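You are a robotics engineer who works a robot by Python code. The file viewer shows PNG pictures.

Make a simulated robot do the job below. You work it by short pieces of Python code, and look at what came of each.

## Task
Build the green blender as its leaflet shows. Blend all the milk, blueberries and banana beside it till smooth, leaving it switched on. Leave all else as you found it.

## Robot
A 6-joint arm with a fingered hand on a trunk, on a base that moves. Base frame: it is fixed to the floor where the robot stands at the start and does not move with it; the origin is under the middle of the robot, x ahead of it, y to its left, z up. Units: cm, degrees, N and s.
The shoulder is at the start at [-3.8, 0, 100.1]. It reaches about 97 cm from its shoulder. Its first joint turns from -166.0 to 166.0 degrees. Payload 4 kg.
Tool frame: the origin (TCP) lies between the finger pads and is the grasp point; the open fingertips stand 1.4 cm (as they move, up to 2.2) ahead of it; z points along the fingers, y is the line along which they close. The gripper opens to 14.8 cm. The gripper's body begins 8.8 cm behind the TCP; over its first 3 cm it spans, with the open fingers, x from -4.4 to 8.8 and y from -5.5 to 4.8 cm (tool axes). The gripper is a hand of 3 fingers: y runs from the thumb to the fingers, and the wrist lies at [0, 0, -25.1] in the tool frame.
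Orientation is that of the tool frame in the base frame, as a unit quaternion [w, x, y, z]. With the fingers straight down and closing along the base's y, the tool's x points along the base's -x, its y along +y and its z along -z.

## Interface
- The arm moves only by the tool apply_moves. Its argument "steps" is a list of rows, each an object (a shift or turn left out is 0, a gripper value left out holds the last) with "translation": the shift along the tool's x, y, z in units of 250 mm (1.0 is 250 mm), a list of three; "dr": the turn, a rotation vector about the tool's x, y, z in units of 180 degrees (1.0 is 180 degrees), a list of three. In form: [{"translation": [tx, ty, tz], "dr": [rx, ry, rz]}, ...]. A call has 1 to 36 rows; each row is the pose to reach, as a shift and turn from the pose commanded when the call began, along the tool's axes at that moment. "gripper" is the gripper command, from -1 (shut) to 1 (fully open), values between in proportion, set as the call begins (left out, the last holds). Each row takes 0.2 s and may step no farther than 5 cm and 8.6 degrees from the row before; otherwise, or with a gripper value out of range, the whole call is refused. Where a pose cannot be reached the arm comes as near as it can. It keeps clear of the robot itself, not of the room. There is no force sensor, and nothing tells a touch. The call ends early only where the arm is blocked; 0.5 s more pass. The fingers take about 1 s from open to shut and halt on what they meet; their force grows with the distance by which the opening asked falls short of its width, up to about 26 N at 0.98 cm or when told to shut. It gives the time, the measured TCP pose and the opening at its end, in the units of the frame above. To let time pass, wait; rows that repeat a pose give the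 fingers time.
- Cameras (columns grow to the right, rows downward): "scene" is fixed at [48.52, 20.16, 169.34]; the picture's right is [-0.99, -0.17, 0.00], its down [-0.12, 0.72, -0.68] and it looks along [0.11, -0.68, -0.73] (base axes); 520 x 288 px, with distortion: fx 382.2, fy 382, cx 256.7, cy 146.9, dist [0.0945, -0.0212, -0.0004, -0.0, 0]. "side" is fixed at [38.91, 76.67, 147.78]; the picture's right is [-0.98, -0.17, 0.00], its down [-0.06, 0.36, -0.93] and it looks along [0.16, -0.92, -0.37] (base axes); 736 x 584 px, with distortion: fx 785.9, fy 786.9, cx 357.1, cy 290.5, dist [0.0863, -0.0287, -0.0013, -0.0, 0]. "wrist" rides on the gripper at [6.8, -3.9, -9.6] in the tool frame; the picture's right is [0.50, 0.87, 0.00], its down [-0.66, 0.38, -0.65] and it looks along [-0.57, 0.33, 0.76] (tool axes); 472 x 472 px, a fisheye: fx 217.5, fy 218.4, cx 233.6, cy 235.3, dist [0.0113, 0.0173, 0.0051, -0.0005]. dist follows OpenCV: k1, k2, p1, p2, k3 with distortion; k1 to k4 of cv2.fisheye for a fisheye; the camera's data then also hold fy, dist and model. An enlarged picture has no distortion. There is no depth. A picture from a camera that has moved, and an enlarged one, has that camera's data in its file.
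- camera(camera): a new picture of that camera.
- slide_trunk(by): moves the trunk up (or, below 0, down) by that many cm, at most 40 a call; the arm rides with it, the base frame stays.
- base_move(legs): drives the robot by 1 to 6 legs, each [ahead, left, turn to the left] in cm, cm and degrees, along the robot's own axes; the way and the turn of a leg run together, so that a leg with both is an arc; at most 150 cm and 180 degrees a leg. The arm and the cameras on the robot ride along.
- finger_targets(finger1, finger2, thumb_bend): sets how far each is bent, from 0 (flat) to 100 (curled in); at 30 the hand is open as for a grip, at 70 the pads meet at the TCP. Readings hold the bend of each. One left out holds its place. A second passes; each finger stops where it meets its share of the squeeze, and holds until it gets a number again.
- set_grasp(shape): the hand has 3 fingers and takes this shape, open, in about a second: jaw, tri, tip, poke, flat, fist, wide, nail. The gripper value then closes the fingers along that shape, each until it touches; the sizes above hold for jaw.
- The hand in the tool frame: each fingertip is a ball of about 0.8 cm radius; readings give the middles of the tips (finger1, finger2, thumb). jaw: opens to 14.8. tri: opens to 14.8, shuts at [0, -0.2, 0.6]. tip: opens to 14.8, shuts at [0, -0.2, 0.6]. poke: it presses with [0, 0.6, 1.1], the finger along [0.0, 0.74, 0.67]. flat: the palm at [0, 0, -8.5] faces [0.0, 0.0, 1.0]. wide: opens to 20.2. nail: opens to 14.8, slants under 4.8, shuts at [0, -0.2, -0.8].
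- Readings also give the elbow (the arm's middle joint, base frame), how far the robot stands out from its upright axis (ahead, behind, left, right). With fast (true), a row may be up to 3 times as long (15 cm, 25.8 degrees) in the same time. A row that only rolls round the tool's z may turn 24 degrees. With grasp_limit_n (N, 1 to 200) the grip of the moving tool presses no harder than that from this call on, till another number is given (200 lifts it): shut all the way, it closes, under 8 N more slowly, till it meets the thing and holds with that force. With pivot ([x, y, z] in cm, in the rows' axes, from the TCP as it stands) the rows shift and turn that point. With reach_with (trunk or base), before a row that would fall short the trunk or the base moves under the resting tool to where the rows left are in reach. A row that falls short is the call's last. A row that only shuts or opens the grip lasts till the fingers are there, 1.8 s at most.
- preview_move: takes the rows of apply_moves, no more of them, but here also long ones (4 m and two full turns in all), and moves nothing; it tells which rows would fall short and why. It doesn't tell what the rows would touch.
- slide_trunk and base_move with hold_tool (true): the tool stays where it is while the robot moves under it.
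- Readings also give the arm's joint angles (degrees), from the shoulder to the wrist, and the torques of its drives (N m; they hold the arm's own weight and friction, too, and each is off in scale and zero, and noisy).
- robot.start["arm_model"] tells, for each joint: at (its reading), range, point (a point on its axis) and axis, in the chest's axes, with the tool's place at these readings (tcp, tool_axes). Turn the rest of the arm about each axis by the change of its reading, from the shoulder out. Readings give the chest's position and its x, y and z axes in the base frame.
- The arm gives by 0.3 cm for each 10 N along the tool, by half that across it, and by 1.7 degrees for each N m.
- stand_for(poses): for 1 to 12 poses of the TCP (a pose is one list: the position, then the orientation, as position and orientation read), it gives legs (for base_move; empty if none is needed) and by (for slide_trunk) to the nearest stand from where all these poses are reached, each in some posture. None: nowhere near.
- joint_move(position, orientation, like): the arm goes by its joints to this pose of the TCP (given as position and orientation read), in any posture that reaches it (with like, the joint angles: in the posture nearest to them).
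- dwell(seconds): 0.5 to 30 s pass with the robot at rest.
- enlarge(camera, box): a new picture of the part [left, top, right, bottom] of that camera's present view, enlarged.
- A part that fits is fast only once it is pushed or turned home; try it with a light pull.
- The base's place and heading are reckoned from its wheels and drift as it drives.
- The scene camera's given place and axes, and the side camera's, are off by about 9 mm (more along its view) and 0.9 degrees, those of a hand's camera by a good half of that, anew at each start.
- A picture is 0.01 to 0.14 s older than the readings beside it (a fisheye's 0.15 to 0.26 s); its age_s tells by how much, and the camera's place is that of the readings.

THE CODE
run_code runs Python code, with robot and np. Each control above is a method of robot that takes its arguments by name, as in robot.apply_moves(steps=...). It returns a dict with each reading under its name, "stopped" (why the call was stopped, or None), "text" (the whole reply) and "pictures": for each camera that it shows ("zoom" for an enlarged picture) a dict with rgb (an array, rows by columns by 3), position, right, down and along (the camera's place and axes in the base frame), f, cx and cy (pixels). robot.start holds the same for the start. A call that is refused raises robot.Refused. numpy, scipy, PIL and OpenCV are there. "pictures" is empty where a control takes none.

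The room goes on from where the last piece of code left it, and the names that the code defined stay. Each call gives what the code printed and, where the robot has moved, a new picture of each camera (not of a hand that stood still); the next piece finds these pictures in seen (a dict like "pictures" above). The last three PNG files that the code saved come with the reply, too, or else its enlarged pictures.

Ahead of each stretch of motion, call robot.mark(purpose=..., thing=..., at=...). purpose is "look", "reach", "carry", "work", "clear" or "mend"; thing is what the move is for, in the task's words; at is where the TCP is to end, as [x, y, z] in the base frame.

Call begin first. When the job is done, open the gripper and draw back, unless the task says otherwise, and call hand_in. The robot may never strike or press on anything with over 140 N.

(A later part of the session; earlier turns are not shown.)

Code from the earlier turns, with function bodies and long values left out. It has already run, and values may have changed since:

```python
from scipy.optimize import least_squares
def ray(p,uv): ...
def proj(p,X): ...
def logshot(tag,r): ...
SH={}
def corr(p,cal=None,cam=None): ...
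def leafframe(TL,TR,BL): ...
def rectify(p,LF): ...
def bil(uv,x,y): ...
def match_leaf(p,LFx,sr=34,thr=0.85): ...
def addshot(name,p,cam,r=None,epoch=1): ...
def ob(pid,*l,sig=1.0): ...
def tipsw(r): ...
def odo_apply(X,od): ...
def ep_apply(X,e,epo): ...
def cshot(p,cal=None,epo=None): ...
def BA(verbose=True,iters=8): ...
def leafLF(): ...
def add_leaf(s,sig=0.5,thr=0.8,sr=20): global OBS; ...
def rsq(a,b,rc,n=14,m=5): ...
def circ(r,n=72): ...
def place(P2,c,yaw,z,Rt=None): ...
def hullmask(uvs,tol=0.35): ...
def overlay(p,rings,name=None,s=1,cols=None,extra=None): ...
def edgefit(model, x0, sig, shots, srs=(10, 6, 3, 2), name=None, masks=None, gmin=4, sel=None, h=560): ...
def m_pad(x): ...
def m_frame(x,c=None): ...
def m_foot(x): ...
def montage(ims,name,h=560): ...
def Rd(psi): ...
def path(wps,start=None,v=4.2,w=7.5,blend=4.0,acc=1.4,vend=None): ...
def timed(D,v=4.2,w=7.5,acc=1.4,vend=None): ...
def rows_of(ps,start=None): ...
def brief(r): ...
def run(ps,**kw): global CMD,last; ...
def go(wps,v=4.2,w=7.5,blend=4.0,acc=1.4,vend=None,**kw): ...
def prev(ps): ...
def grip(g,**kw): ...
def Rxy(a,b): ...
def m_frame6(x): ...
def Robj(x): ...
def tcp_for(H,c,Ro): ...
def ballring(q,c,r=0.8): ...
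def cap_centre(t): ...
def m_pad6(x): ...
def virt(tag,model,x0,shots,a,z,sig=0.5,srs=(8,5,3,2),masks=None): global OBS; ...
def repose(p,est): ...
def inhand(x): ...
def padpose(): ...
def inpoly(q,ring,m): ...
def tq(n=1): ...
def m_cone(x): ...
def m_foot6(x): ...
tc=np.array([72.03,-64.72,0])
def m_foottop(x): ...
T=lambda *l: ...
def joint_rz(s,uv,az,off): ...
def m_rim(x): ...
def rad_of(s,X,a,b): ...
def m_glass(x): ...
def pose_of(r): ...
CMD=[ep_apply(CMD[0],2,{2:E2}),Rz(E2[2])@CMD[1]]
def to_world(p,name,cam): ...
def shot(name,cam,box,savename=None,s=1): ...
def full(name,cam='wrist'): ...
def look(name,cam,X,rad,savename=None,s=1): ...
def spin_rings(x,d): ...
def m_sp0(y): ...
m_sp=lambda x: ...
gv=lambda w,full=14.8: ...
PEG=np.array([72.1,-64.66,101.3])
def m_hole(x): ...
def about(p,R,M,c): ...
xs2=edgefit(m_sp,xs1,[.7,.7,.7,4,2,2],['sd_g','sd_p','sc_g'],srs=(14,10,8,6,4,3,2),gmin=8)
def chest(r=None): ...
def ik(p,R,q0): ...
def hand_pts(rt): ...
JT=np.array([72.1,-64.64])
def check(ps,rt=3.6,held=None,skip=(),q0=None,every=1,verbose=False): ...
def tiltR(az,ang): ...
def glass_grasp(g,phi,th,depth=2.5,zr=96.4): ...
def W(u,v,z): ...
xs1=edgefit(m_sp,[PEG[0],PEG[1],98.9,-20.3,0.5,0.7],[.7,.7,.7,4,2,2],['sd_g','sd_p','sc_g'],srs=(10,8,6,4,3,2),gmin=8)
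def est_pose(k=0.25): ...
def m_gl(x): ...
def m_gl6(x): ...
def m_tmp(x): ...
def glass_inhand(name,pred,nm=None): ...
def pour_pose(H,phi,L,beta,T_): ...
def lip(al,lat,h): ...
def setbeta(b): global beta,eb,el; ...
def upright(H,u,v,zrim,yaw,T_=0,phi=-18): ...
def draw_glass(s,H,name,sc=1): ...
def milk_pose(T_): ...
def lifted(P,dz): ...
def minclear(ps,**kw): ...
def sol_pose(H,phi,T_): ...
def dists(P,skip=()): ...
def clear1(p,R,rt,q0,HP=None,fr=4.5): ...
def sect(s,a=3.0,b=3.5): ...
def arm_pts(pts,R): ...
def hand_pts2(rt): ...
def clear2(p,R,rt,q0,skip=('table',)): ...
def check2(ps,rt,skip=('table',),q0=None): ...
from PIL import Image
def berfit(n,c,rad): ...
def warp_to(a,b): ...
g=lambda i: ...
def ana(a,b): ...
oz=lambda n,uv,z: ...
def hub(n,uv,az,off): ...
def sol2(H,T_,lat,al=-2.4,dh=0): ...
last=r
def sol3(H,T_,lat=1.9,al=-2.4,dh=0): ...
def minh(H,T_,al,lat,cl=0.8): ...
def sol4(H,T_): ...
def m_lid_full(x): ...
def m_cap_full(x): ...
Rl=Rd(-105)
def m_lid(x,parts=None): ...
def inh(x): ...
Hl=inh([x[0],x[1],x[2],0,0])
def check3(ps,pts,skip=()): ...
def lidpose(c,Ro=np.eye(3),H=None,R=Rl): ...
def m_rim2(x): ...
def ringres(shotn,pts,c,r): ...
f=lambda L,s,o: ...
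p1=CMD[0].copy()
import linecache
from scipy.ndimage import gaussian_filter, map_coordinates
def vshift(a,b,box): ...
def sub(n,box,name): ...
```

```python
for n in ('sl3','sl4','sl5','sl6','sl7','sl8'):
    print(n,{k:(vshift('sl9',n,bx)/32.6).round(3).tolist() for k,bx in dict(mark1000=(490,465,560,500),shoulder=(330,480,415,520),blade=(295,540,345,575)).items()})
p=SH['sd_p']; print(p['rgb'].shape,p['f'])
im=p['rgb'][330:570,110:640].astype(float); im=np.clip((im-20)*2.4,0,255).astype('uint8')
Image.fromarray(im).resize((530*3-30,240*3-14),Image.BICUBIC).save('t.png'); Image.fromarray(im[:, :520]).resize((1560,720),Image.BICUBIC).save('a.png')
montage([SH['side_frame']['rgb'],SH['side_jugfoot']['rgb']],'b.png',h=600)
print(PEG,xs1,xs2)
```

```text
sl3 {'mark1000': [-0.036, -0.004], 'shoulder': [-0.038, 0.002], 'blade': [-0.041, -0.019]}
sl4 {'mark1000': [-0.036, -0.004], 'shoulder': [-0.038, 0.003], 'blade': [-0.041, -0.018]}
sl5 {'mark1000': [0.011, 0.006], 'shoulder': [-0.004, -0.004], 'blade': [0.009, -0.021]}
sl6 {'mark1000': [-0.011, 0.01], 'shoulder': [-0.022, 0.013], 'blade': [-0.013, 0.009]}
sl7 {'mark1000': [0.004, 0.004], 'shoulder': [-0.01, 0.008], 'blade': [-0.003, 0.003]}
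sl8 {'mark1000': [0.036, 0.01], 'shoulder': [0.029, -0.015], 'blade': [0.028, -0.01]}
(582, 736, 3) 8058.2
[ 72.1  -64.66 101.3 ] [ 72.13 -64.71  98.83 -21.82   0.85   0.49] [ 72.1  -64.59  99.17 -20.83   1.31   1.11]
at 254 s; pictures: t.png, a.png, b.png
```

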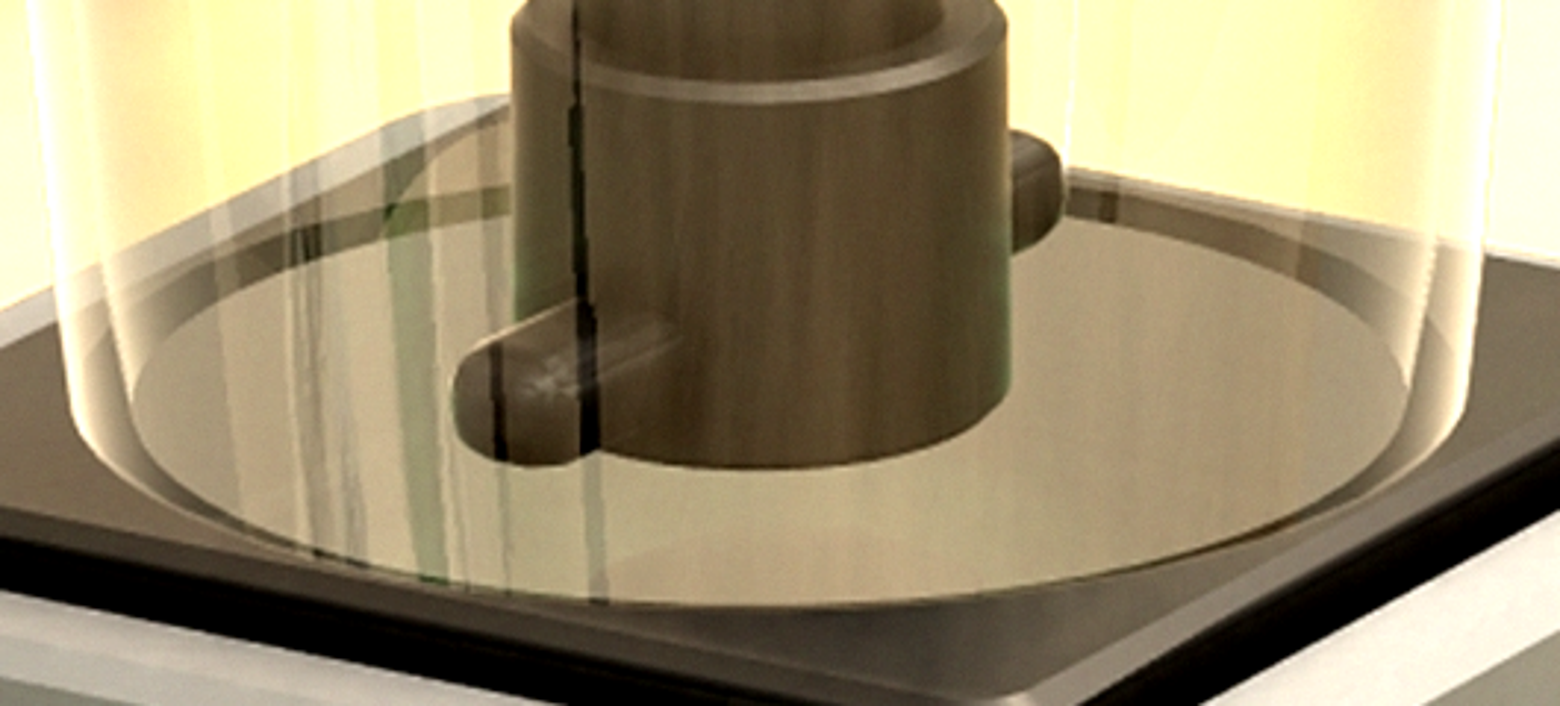

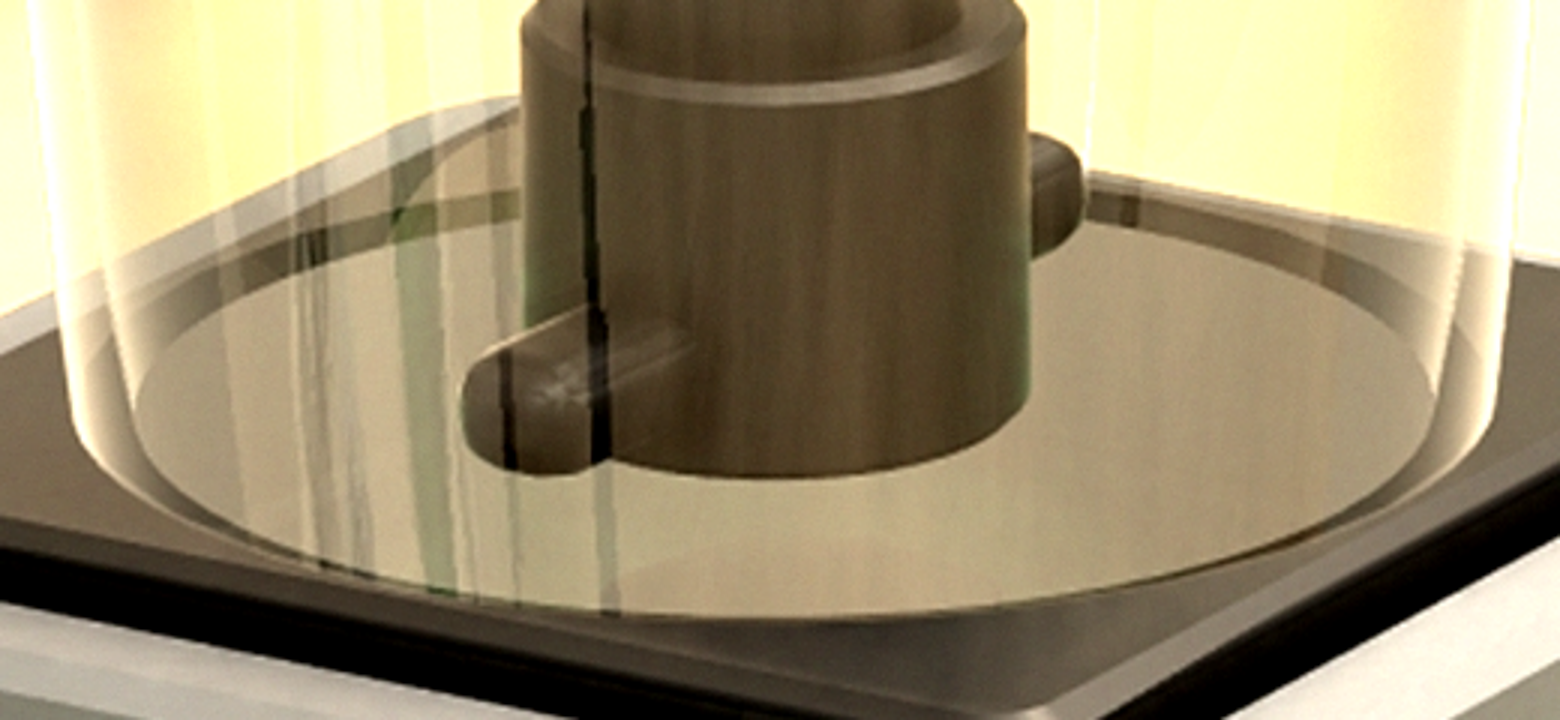

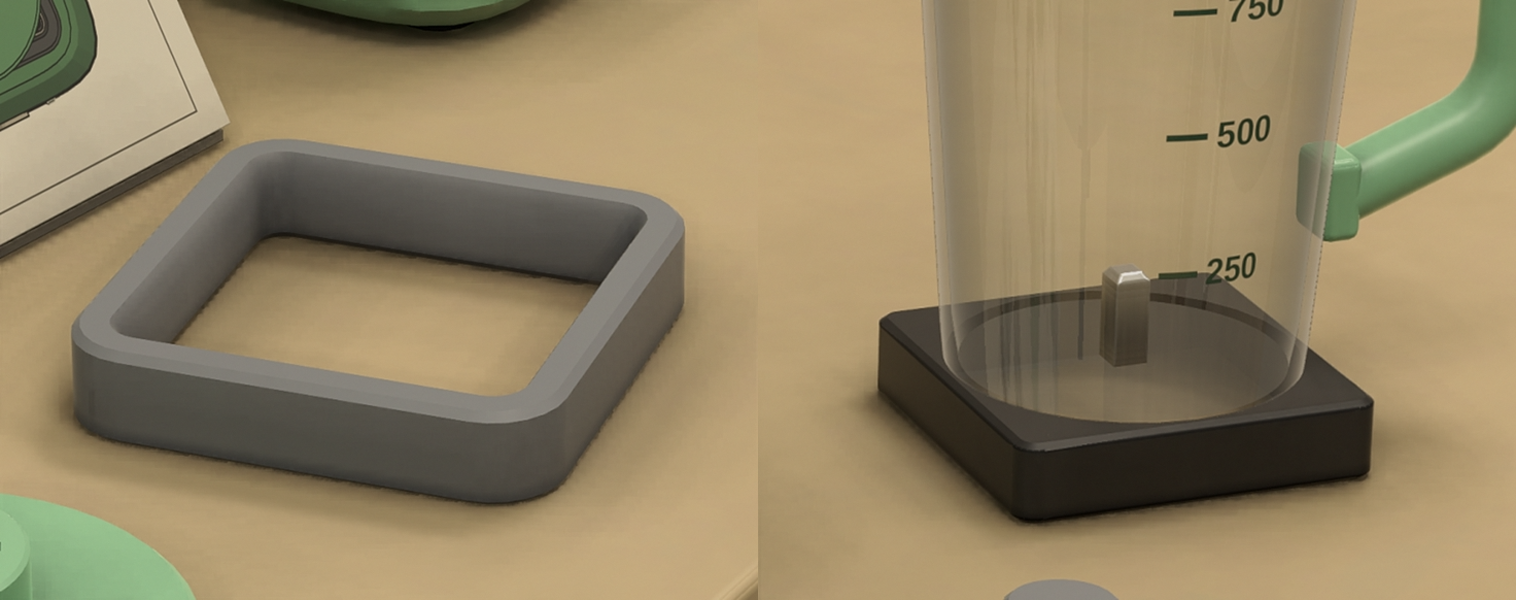

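```python
LH_=CMD[0]+Rl@Hl[0]; LIDC=np.array([71.49,-64.45]); print(LH_)
Rp=tiltR(165,17)@Rl; tipT=np.array([0,-8.2,0.6])
def thumb_at(X): return (np.array(X)-Rp@tipT,Rp)
robot.mark(purpose='clear',thing='lid',at=(CMD[0]+[0,0,3]).round(1).tolist())
r=grip(gv(6.8),grasp_limit_n=200)
ph=thumb_at([*LIDC,121.8])
ps=path([(CMD[0]+[0.3,0,3.2],Rl),(ph[0]+[-1.5,0.4,0.8],tiltR(165,13)@Rl),ph],v=3,blend=2); check2(ps,8.2); print(prev(ps))
for p,R in ps: print((p+R@tipT).round(1),(p+R@[7.1,4.1,.6]).round(1))
```

```text
[ 71.49 -64.46 119.1 ]
t 255.0 stop None pos [ 71.22 -64.22 119.3 ] err [-0.26  0.22  0.25] aerr [-0.43 -0.19  0.18] w 7.15 bend [49.0, 51.0, 51.0] 
  q [33.8, 14.9, 0.0, 84.3, 3.3, 75.6, -40.0] tq [0.87, -14.58, -0.12, -7.14, 0.13, 0.28, -0.09] chest [37.57, -22.92, 115.42]
6 {'h_jug': (1.8, 0), 'h_handle': (3.5, 0)} [ 34.  16.   0.  74.   3.  71. -42.] [ 34.  16.   0.  82.  15.  80. -40.]
every row is in reach
fingertips at the last pose, as now bent (base frame): [[82.4, -62.7, 125.1], [80.1, -70.3, 125.1], [75.3, -65.2, 123.2]]
None
[ 63.6 -62.3 119.2] [ 77.3 -58.6 119.2]
[ 64.  -62.4 121.1] [ 77.7 -58.7 121.2]
[ 66.2 -63.  122.2] [ 79.8 -59.3 123.3]
[ 68.8 -63.7 122.9] [ 82.3 -60.  125.2]
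[ 70.8 -64.3 122.4] [ 84.1 -60.5 125.6]
[ 71.5 -64.4 121.8] [ 84.7 -60.6 125.4]
at 255 s; pictures: scene, wrist, side
```

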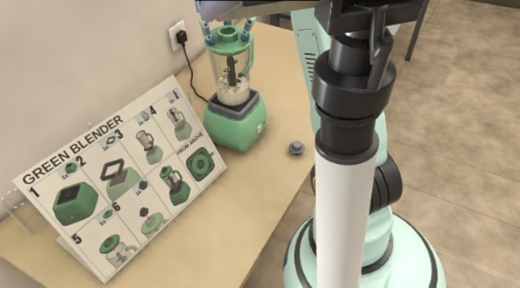

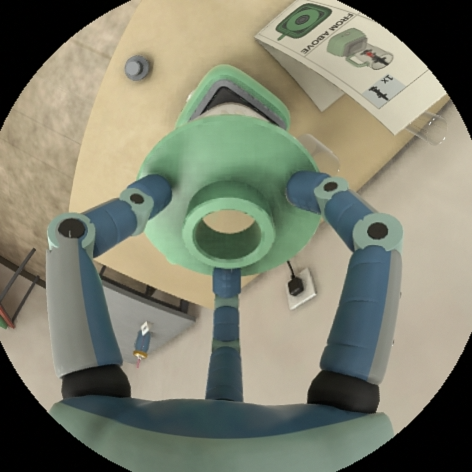

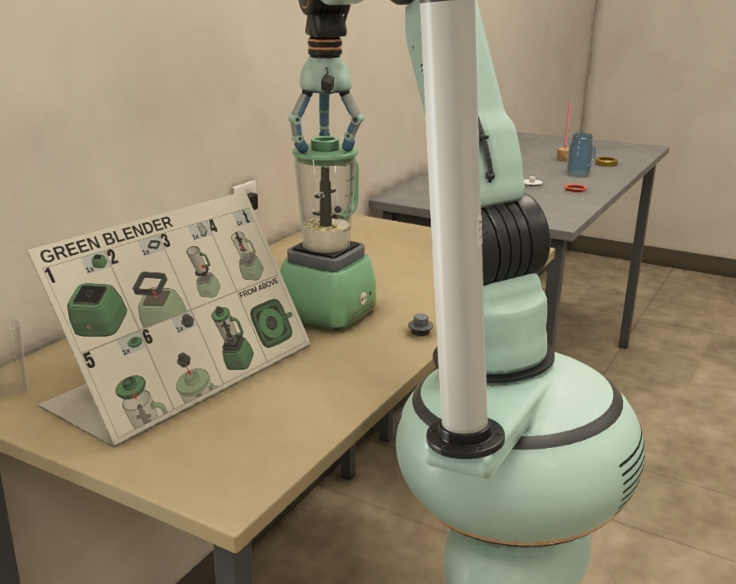

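```python
robot.mark(purpose='reach',thing='spindle of the green blender',at=thumb_at([*LIDC,115.2])[0].round(1).tolist())
r=run(ps,gripper=1); print(r['fingertips'])
look('sp1','side',[*JT,119],9); look('cp1','scene',[*JT,117],10); shot('wp1','wrist',[20,130,220,330]); full('wp1f')
montage([SH['sp1']['rgb'],SH['wp1']['rgb']],'a.png',h=680); montage([SH['cp1']['rgb']],'b.png',h=700)
```

```text
t 256.6 stop None pos [ 78.7  -66.39 125.1 ] err [-0.2   0.05  0.33] aerr [-0.39 -0.02 -0.05] w 14.77 bend [30.0, 30.0, 30.0] 
  q [34.0, 14.9, 0.0, 76.5, 14.4, 70.7, -42.1] tq [1.33, -16.17, -0.05, -8.03, 0.26, -0.26, -0.07] chest [37.6, -22.92, 115.42]
[[7.06, 4.04, 0.61], [-7.15, 4.15, 0.65], [0.02, -8.23, 0.61]]
at 257 s; pictures: scene, wrist, side, a.png, b.png
```

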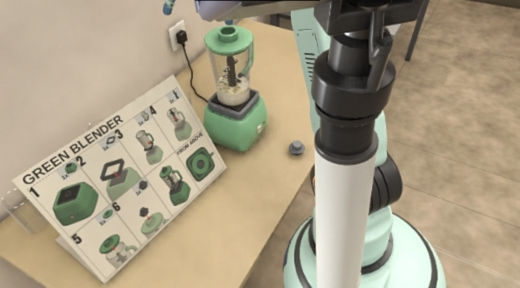

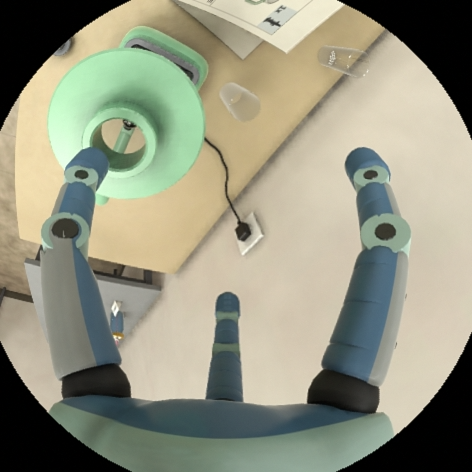

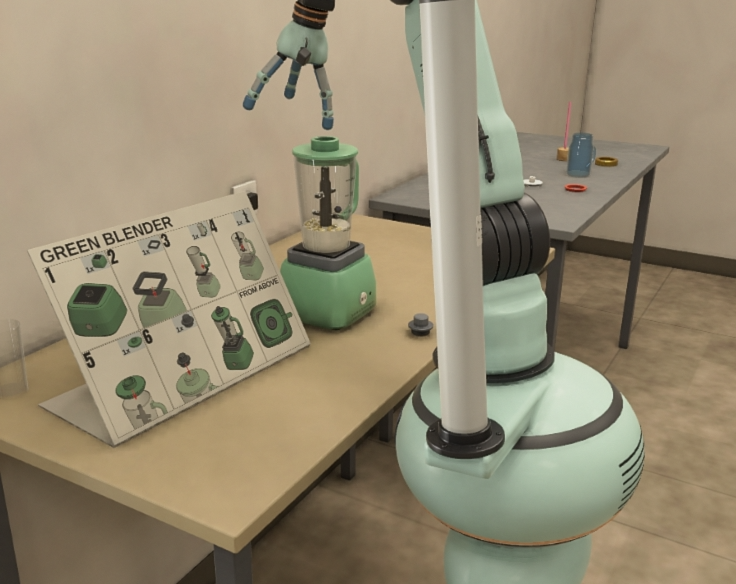

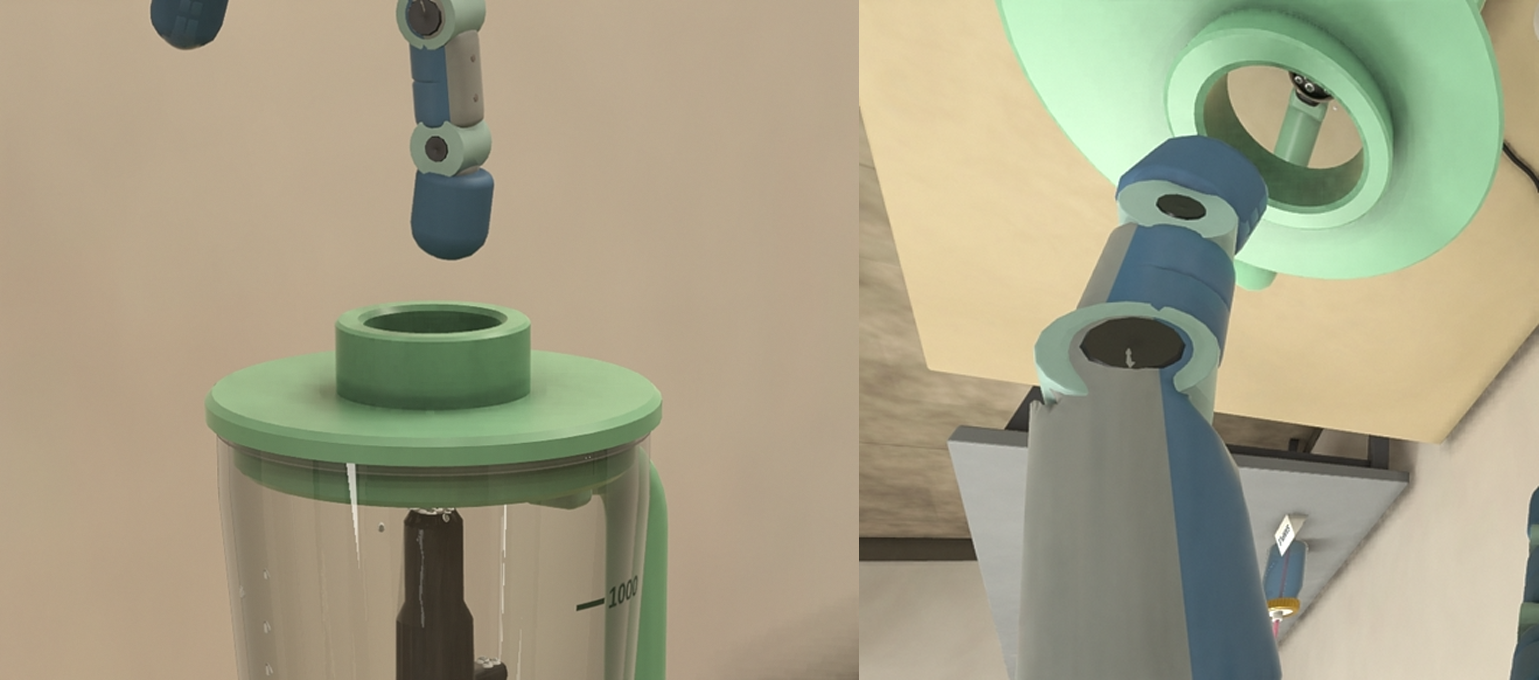

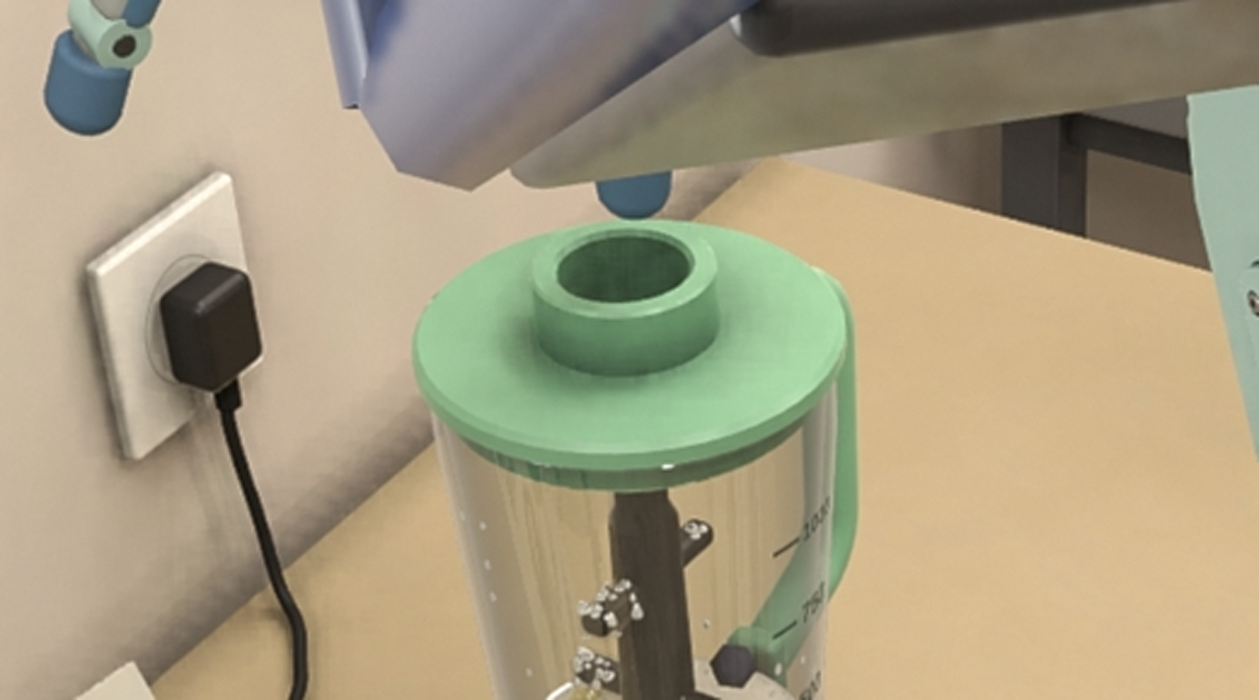

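```python
k1=680/SH['sp1']['rgb'].shape[0]; k2=700/SH['cp1']['rgb'].shape[0]
tip,e1=T(('sp1',(450.5/k1,223/k1)),('cp1',(634/k2,183/k2))); hole,e2=T(('sp1',(433/k1,320/k1)),('cp1',(625/k2,266/k2)))
print(tip,e1,hole,e2,tip-hole)
shot('wp2','wrist',[40,40,215,215])
def m_lidtop(x): 
    m=m_lid([x[0],x[1],x[2],0,0]); return [m[0],m[4],m[5]]
xw=edgefit(m_lidtop,[71.6,-64.4,119.2],[.5,.5,.4],['wp2'],srs=(14,9,6,4,3,2),gmin=2,name='a.png',h=700)
pe,Re=est_pose(); print(pe+Re@np.array(last['fingertips'][2]))
print('hub',hub('wp1',((1182-859)*472/680,207*472/680),270,0.9),hub('wp1',((1133-859)*472/680,343*472/680),270,1.0))
```

```text
[ 71.52 -64.51 122.14] 0.006686063502825223 [ 72.05 -64.7  119.51] 0.028729645199751633 [-0.52  0.18  2.62]
fit [ 72.14 -64.64 118.85] {'wp2': (128, 0.54)}
[ 71.42 -64.42 121.86]
hub (np.float64(7.86), np.float64(-1.9)) (np.float64(6.68), np.float64(-4.97))
at 257 s; pictures: a.png
```

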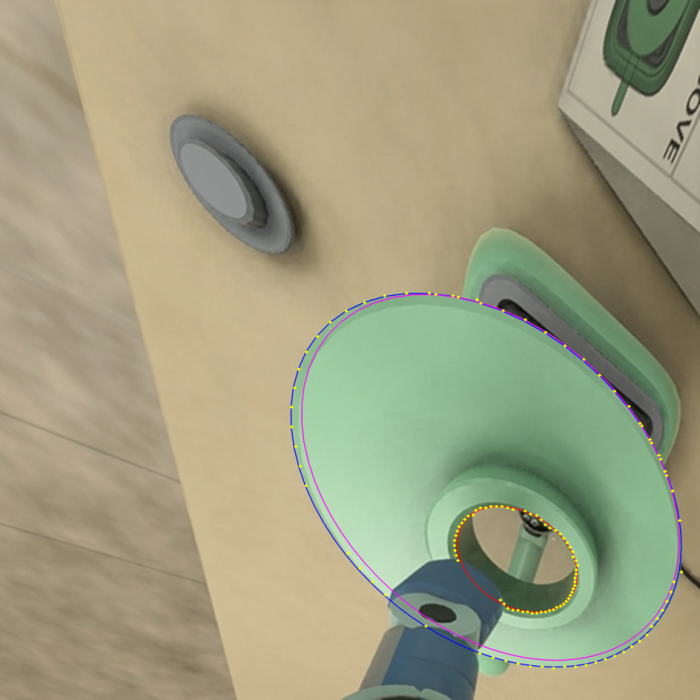

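```python
pk=CMD[0]+[0.5,-0.17,0]
ps=path([(pk-[0,0,0.9],Rp),(pk-[0,0,6.7],Rp)],v=1.8,blend=0.6,vend=(0.5,0.8))
r=run(ps); print(r['fingertips'])
look('sp2','side',[*JT,116],9); look('cp2','scene',[*JT,116],10); look('sq0','side',[*JT,109],6)
montage([SH['sp2']['rgb'],SH['cp2']['rgb'][:,100:420]],'a.png',h=640)
```

```text
t 258.3 stop None pos [ 78.94 -66.31 118.42] err [-0.46  0.3   0.35] aerr [-0.39 -0.02 -0.05] w 14.77 bend [30.0, 30.0, 30.0] 
  q [33.1, 16.3, 0.0, 85.5, 15.4, 60.3, -44.2] tq [0.58, -14.96, -0.07, -7.8, 0.13, -0.11, -0.01] chest [37.58, -22.91, 115.42]
[[7.06, 4.04, 0.61], [-7.15, 4.15, 0.65], [0.02, -8.23, 0.61]]
at 260 s; pictures: scene, wrist, side, a.png
```

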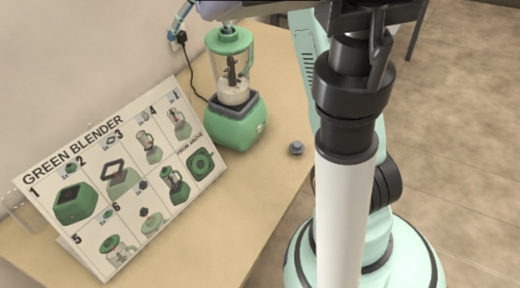

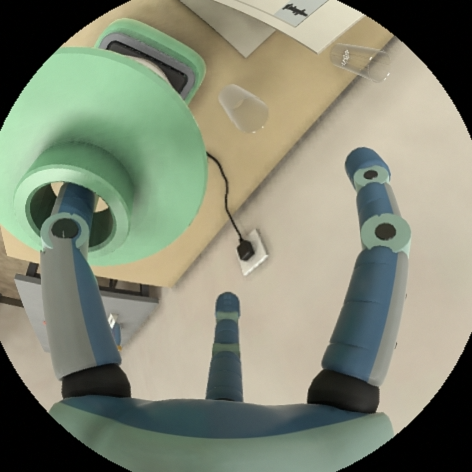

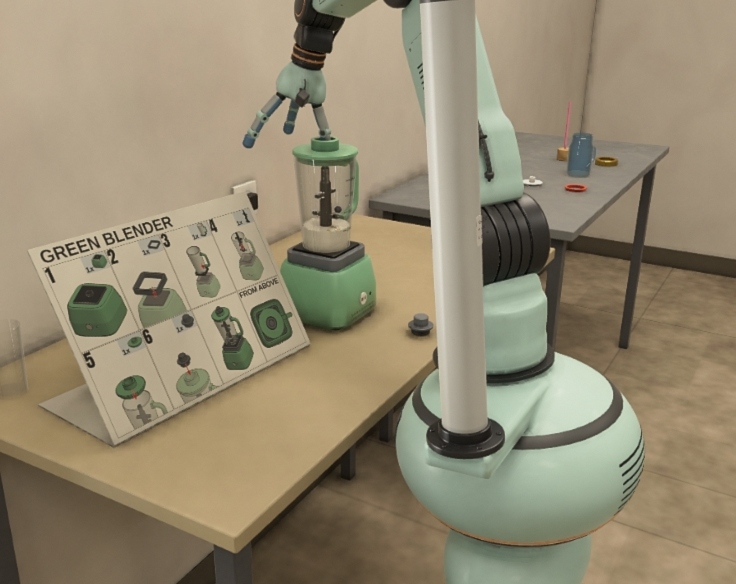

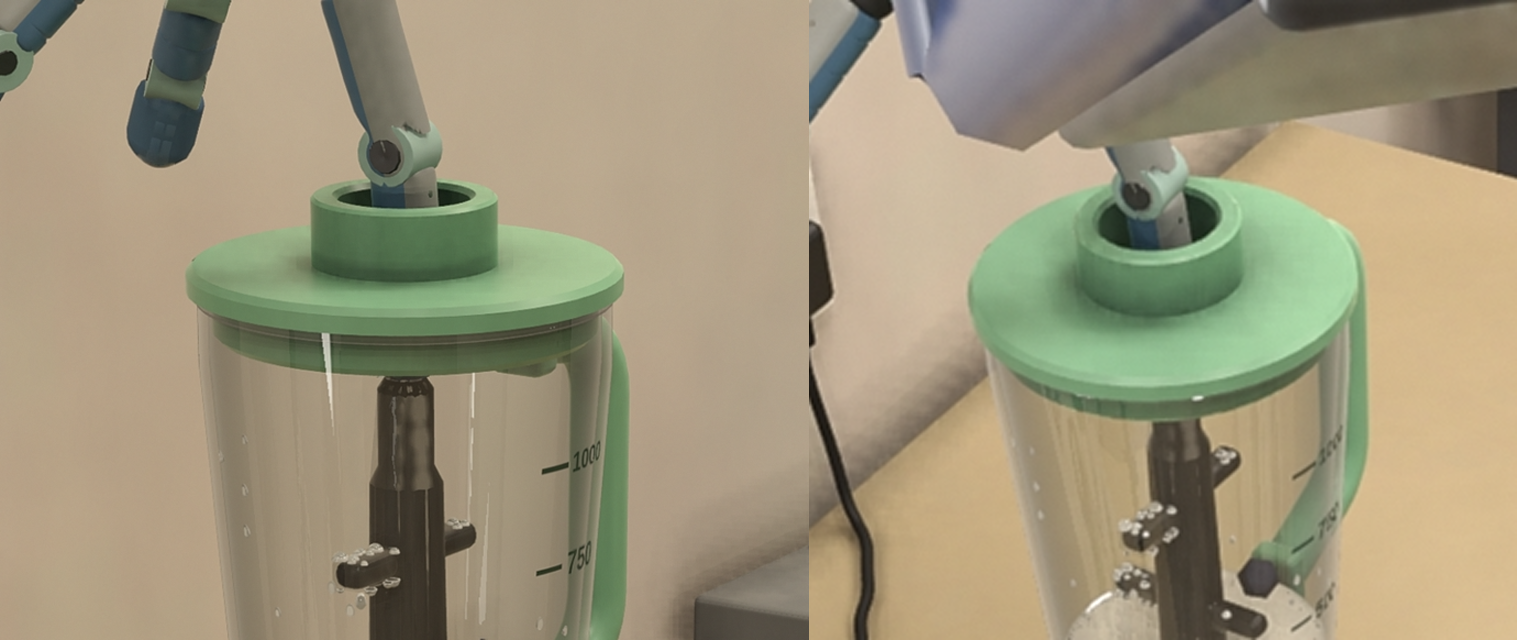

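```python
p0=CMD[0].copy(); robot.mark(purpose='work',thing='spindle of the green blender',at=(p0-[0,0,1.2]).round(1).tolist())
r=run([(p0-[0,0,d],Rp) for d in (0.3,0.6,0.9)]); print(r['fingertips'][2])
look('sq1','side',[*JT,109],6)
bx=dict(shoulder=(310,115,430,170),blade=(250,240,330,310),mark=(540,100,640,150),bladeR=(420,200,480,260))
print({k:(vshift('sq0','sq1',b)/49).round(3).tolist() for k,b in bx.items()})
montage([SH['sq0']['rgb'],SH['sq1']['rgb']],'a.png',h=582)
```

```text
t 261.0 stop None pos [ 79.06 -66.32 118.12] err [-0.34  0.29  0.95] aerr [-0.19  1.45 -0.13] w 14.76 bend [30.0, 30.0, 30.0] 
  q [32.5, 17.2, 0.0, 84.4, 13.8, 61.4, -42.8] tq [0.62, -8.38, -0.11, -2.65, 0.11, -0.14, -0.03] chest [37.65, -22.97, 115.42]
[-0.01, -8.33, 0.51]
{'shoulder': [0.194, 0.022], 'blade': [0.17, 0.014], 'mark': [0.0, 0.001], 'bladeR': [0.169, 0.017]}
at 262 s; pictures: scene, wrist, side, a.png
```

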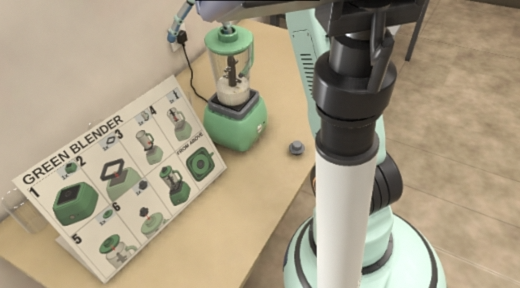

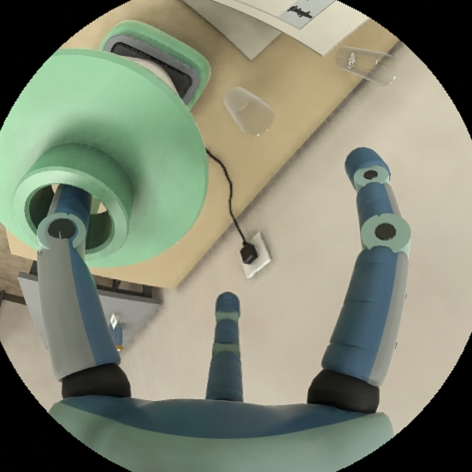

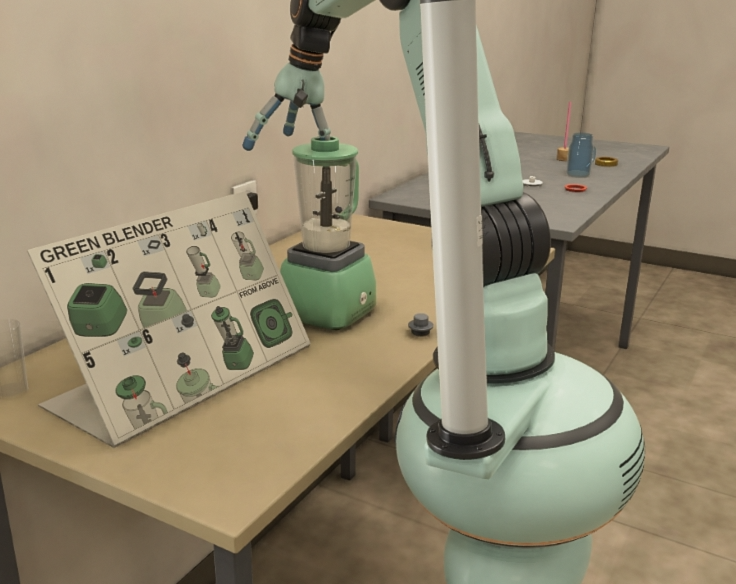

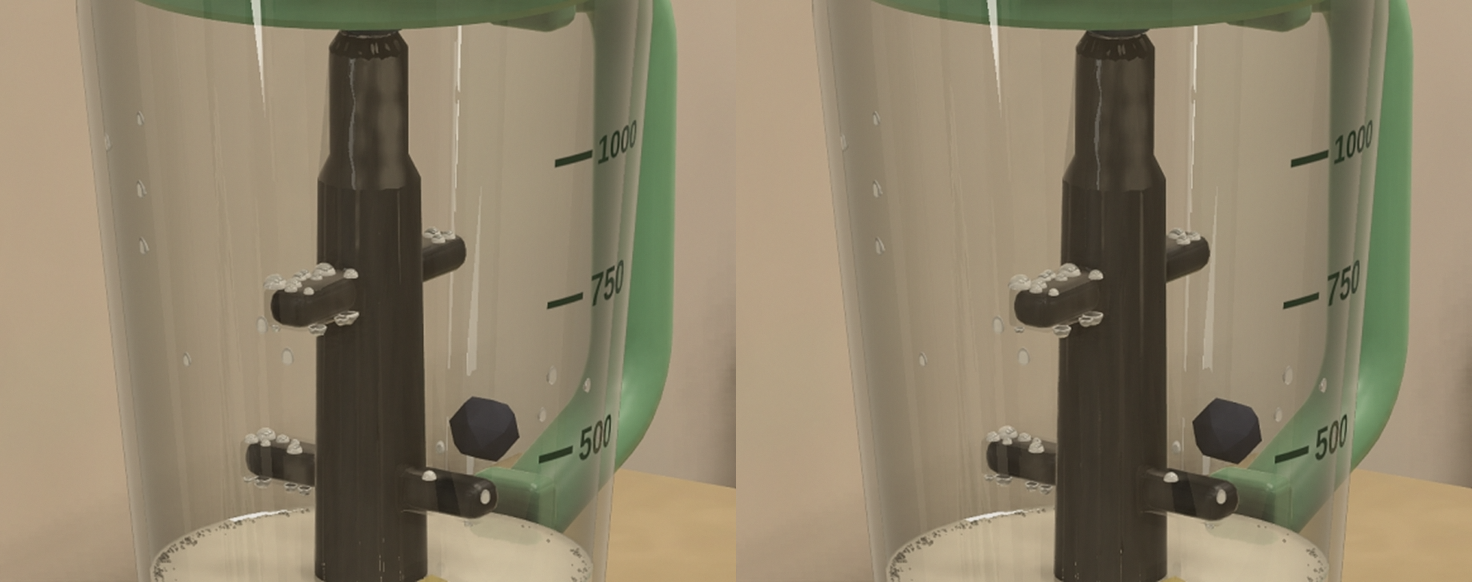

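```python
r=run([(p0+[0.08,0,-1.3],Rp),(p0+[0.15,0,-1.7],Rp)]); print(r['fingertips'][2])
look('sq2','side',[*JT,109],6); look('sp3','side',[*JT,116],9)
print({k:(vshift('sq0','sq2',b)/49).round(3).tolist() for k,b in bx.items()})
montage([SH['sq2']['rgb'],SH['sp3']['rgb']],'a.png',h=582)
```

```text
t 265.6 stop None pos [ 79.12 -66.18 117.79] err [-0.43  0.43  1.42] aerr [ 0.06  3.23 -0.21] w 14.76 bend [30.0, 30.0, 30.0] 
  q [31.9, 18.1, 0.0, 83.2, 12.0, 62.7, -41.2] tq [0.73, -1.34, -0.11, 2.69, 0.01, 0.08, -0.01] chest [37.62, -22.92, 115.42]
[-0.07, -8.32, 0.65]
{'shoulder': [0.207, 0.032], 'blade': [0.188, 0.019], 'mark': [0.002, 0.002], 'bladeR': [0.178, 0.021]}
at 267 s; pictures: scene, wrist, side, a.png
```

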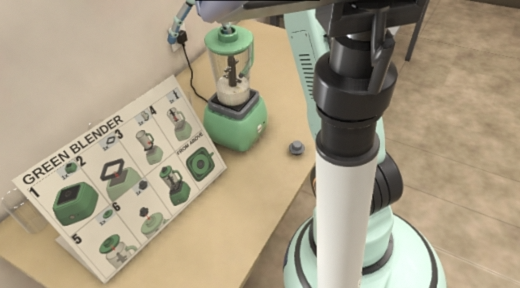

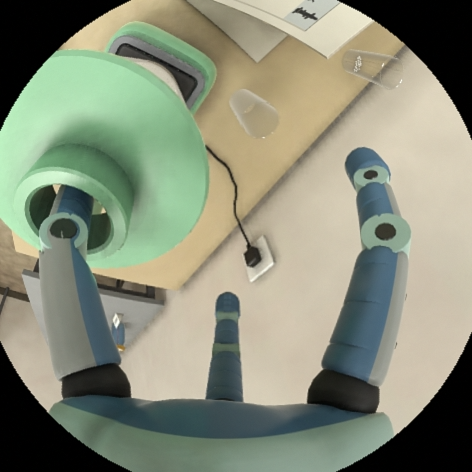

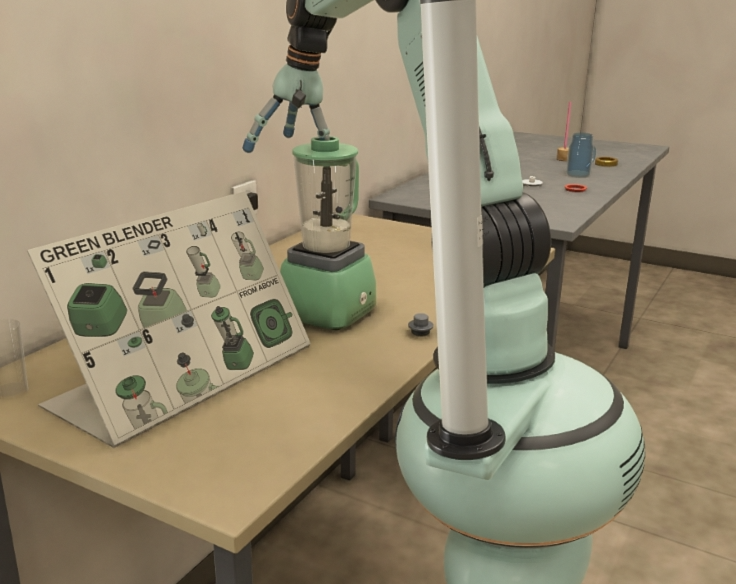

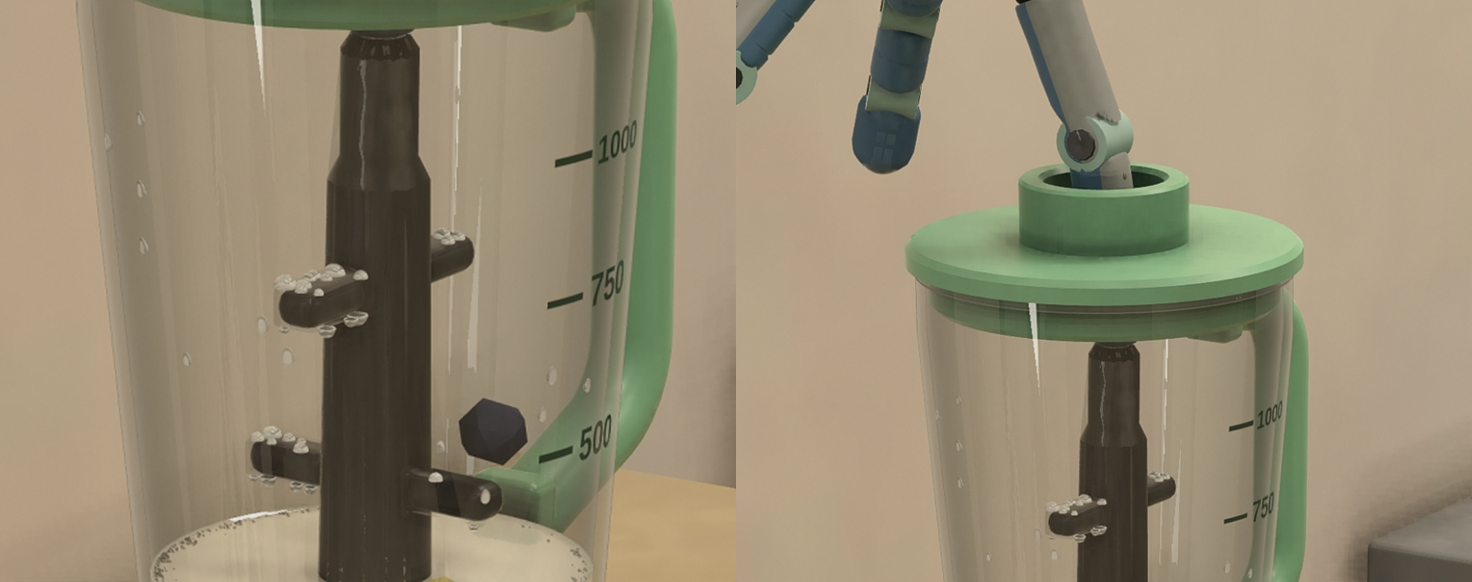

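```python
look('s_cap','side',[52.4,-58.6,86.5],4.5); look('c_cap','scene',[52.4,-58.6,86.5],5)
xc=edgefit(m_cap_full,[52.4,-58.9,88.1,2.41,1.82,1.42,1.74,.42,1.3],[.6,.8,.5,.2,.15,.2,.2,.1,.2],['s_cap','c_cap'],srs=(14,9,6,4,3),gmin=1.5,name='b.png',h=600)
CAP=xc[:3].copy(); Rk=Rd(-105)
pcap=np.array([CAP[0],CAP[1],CAP[2]])
wps=[(p0+[0.1,0,1],Rp),(p0+[0,0,8.3],Rp),(np.array([66,-62.5,127]),tiltR(165,6)@Rk),(np.array([54,-59.2,115]),Rk),(pcap+[0,0,5],Rk)]
psb=path(wps,blend=2.0); check2(psb,8.2); print(prev(psb))
for p,R in psb[:12]: print((p+R@tipT).round(1),(p+R@[7.1,4.1,.6]).round(1),(p+R@[-7.1,4.1,.6]).round(1))
```

```text
fit [ 52.43 -58.74  88.17   2.4    1.84   1.42   1.66   0.41   1.38] {'s_cap': (127, 0.57), 'c_cap': (133, 0.33)}
18 {'h_spindle': (-1.6, 0), 'h_handle': (3.9, 0)} [ 33.  -1.   0.  74.   5.  26. -65.] [ 51.  20.   0. 131.  16.  80. -41.]
every row is in reach
fingertips at the last pose, as now bent (base frame): [[58.3, -52.8, 92.8], [54.6, -66.5, 92.8], [44.6, -56.5, 92.8]]
None
[ 72.1 -64.6 114.2] [ 85.3 -60.8 117.8] [ 81.6 -74.5 117.8]
[ 72.1 -64.6 116.4] [ 85.3 -60.8 120. ] [ 81.6 -74.5 120. ]
[ 72.  -64.6 119.9] [ 85.2 -60.8 123.5] [ 81.6 -74.5 123.5]
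[ 70.7 -64.2 123.5] [ 84.  -60.4 126.9] [ 80.3 -74.1 126.9]
[ 66.7 -63.  124.2] [ 80.1 -59.2 126.9] [ 76.4 -73.  126.9]
[ 62.6 -61.8 124.8] [ 76.2 -58.  126.9] [ 72.5 -71.8 126.9]
[ 58.6 -60.6 125.2] [ 72.3 -56.9 126.6] [ 68.6 -70.6 126.6]
[ 55.5 -59.7 123.1] [ 69.2 -56.  124.1] [ 65.5 -69.7 124.1]
[ 52.6 -58.9 120.4] [ 66.3 -55.2 121.1] [ 62.6 -68.9 121.1]
[ 49.7 -58.1 117.8] [ 63.5 -54.4 118.2] [ 59.8 -68.1 118.2]
[ 46.9 -57.3 115.1] [ 60.6 -53.6 115.2] [ 57.  -67.4 115.2]
[ 45.9 -57.  111.3] [ 59.6 -53.3 111.3] [ 55.9 -67.1 111.3]
at 274 s; pictures: scene, wrist, side, b.png
```

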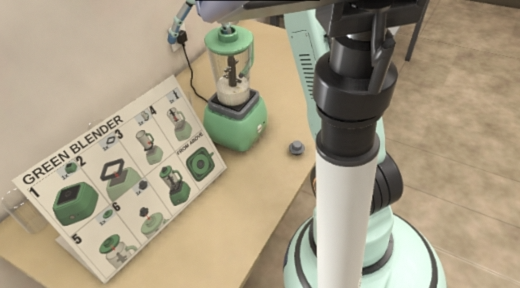

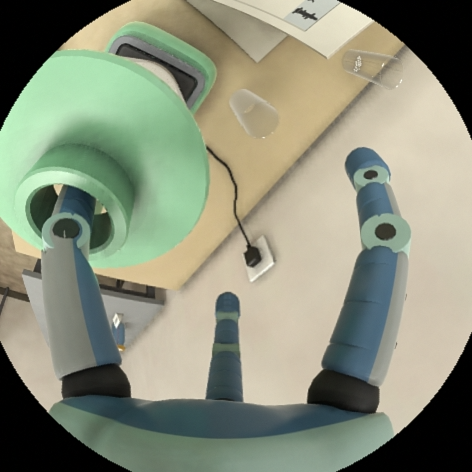

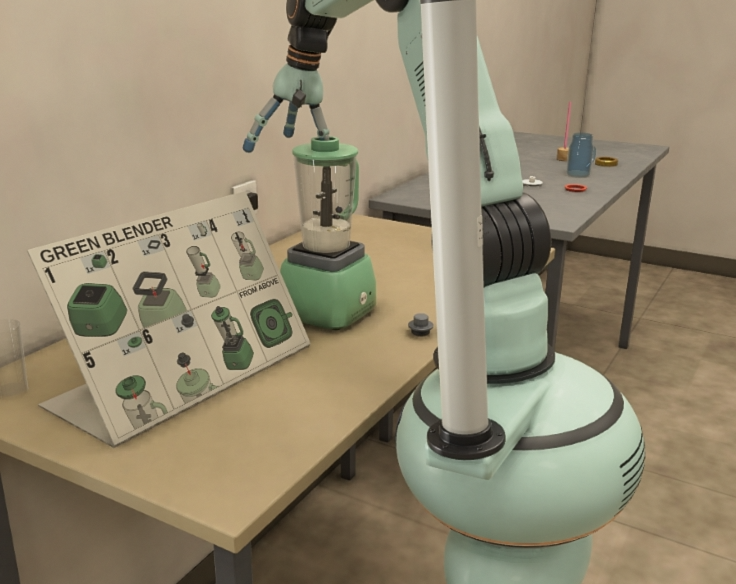

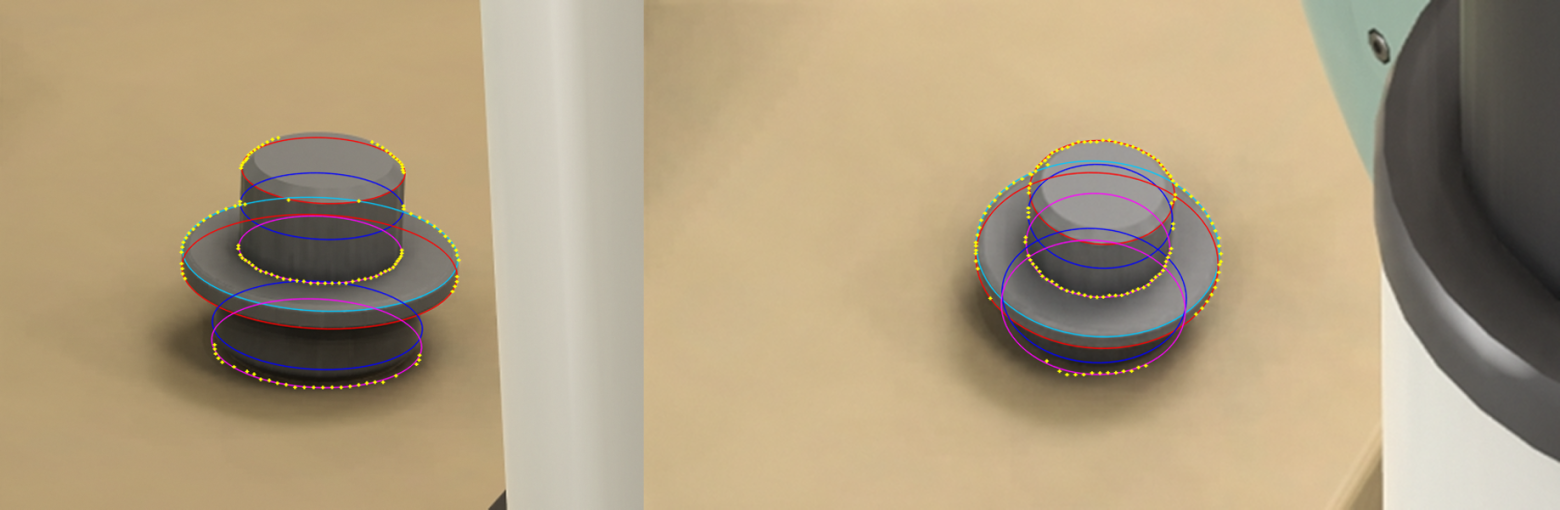

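```python
wps[1]=(p0+[0,0,8.8],Rp)
psb=path(wps,blend=2.0)
robot.mark(purpose='reach',thing='cap',at=pcap.round(1).tolist())
r=run(psb)
look('wc1','wrist',CAP+[0,0,-1.5],4.5)
def m_cap(x):
    Rt=Rxy(x[3],x[4]); c=np.array(x[:3]); Rf,rp,rk,hk,tf,dp=2.4,1.8,1.42,1.72,0.41,1.3
    return [(place(circ(rk),c,0,-0.2,Rt),'hull2'),(place(circ(rk-.2),c,0,0,Rt),'hull2'),(place(circ(rk),c,0,-hk/2,Rt),'hull2'),(place(circ(rk),c,0,-hk,Rt),'hull2'),
            (place(circ(Rf),c,0,-hk-0.08,Rt),'hull1'),(place(circ(Rf),c,0,-hk-tf,Rt),'hull1'),(place(circ(rp),c,0,-hk-tf-dp*.8,Rt),'hull1')]
x=edgefit(m_cap,[*(CAP+[0,0,.06]),0,0],[.6,.6,.25,.3,.3],['wc1'],srs=(24,16,10,6,4,3),gmin=1.5,name='a.png',h=700)
look('sq3','side',[*JT,108],13,'b.png'); full('wc1f');
```

```text
t 277.9 stop None pos [ 52.09 -58.6   93.32] err [-0.34  0.14  0.15] aerr [-0.16  0.02 -0.31] w 14.78 bend [30.0, 30.0, 30.0] 
  q [51.0, 19.6, 0.0, 131.2, 10.3, 25.7, -65.3] tq [1.15, -13.81, -0.09, -4.32, 0.03, -0.05, -0.04] chest [37.63, -23.03, 115.47]
fit [ 52.17 -58.42  88.3    0.57   0.12] {'wc1': (148, 0.39)}
at 279 s; pictures: scene, wrist, side, a.png, b.png
```

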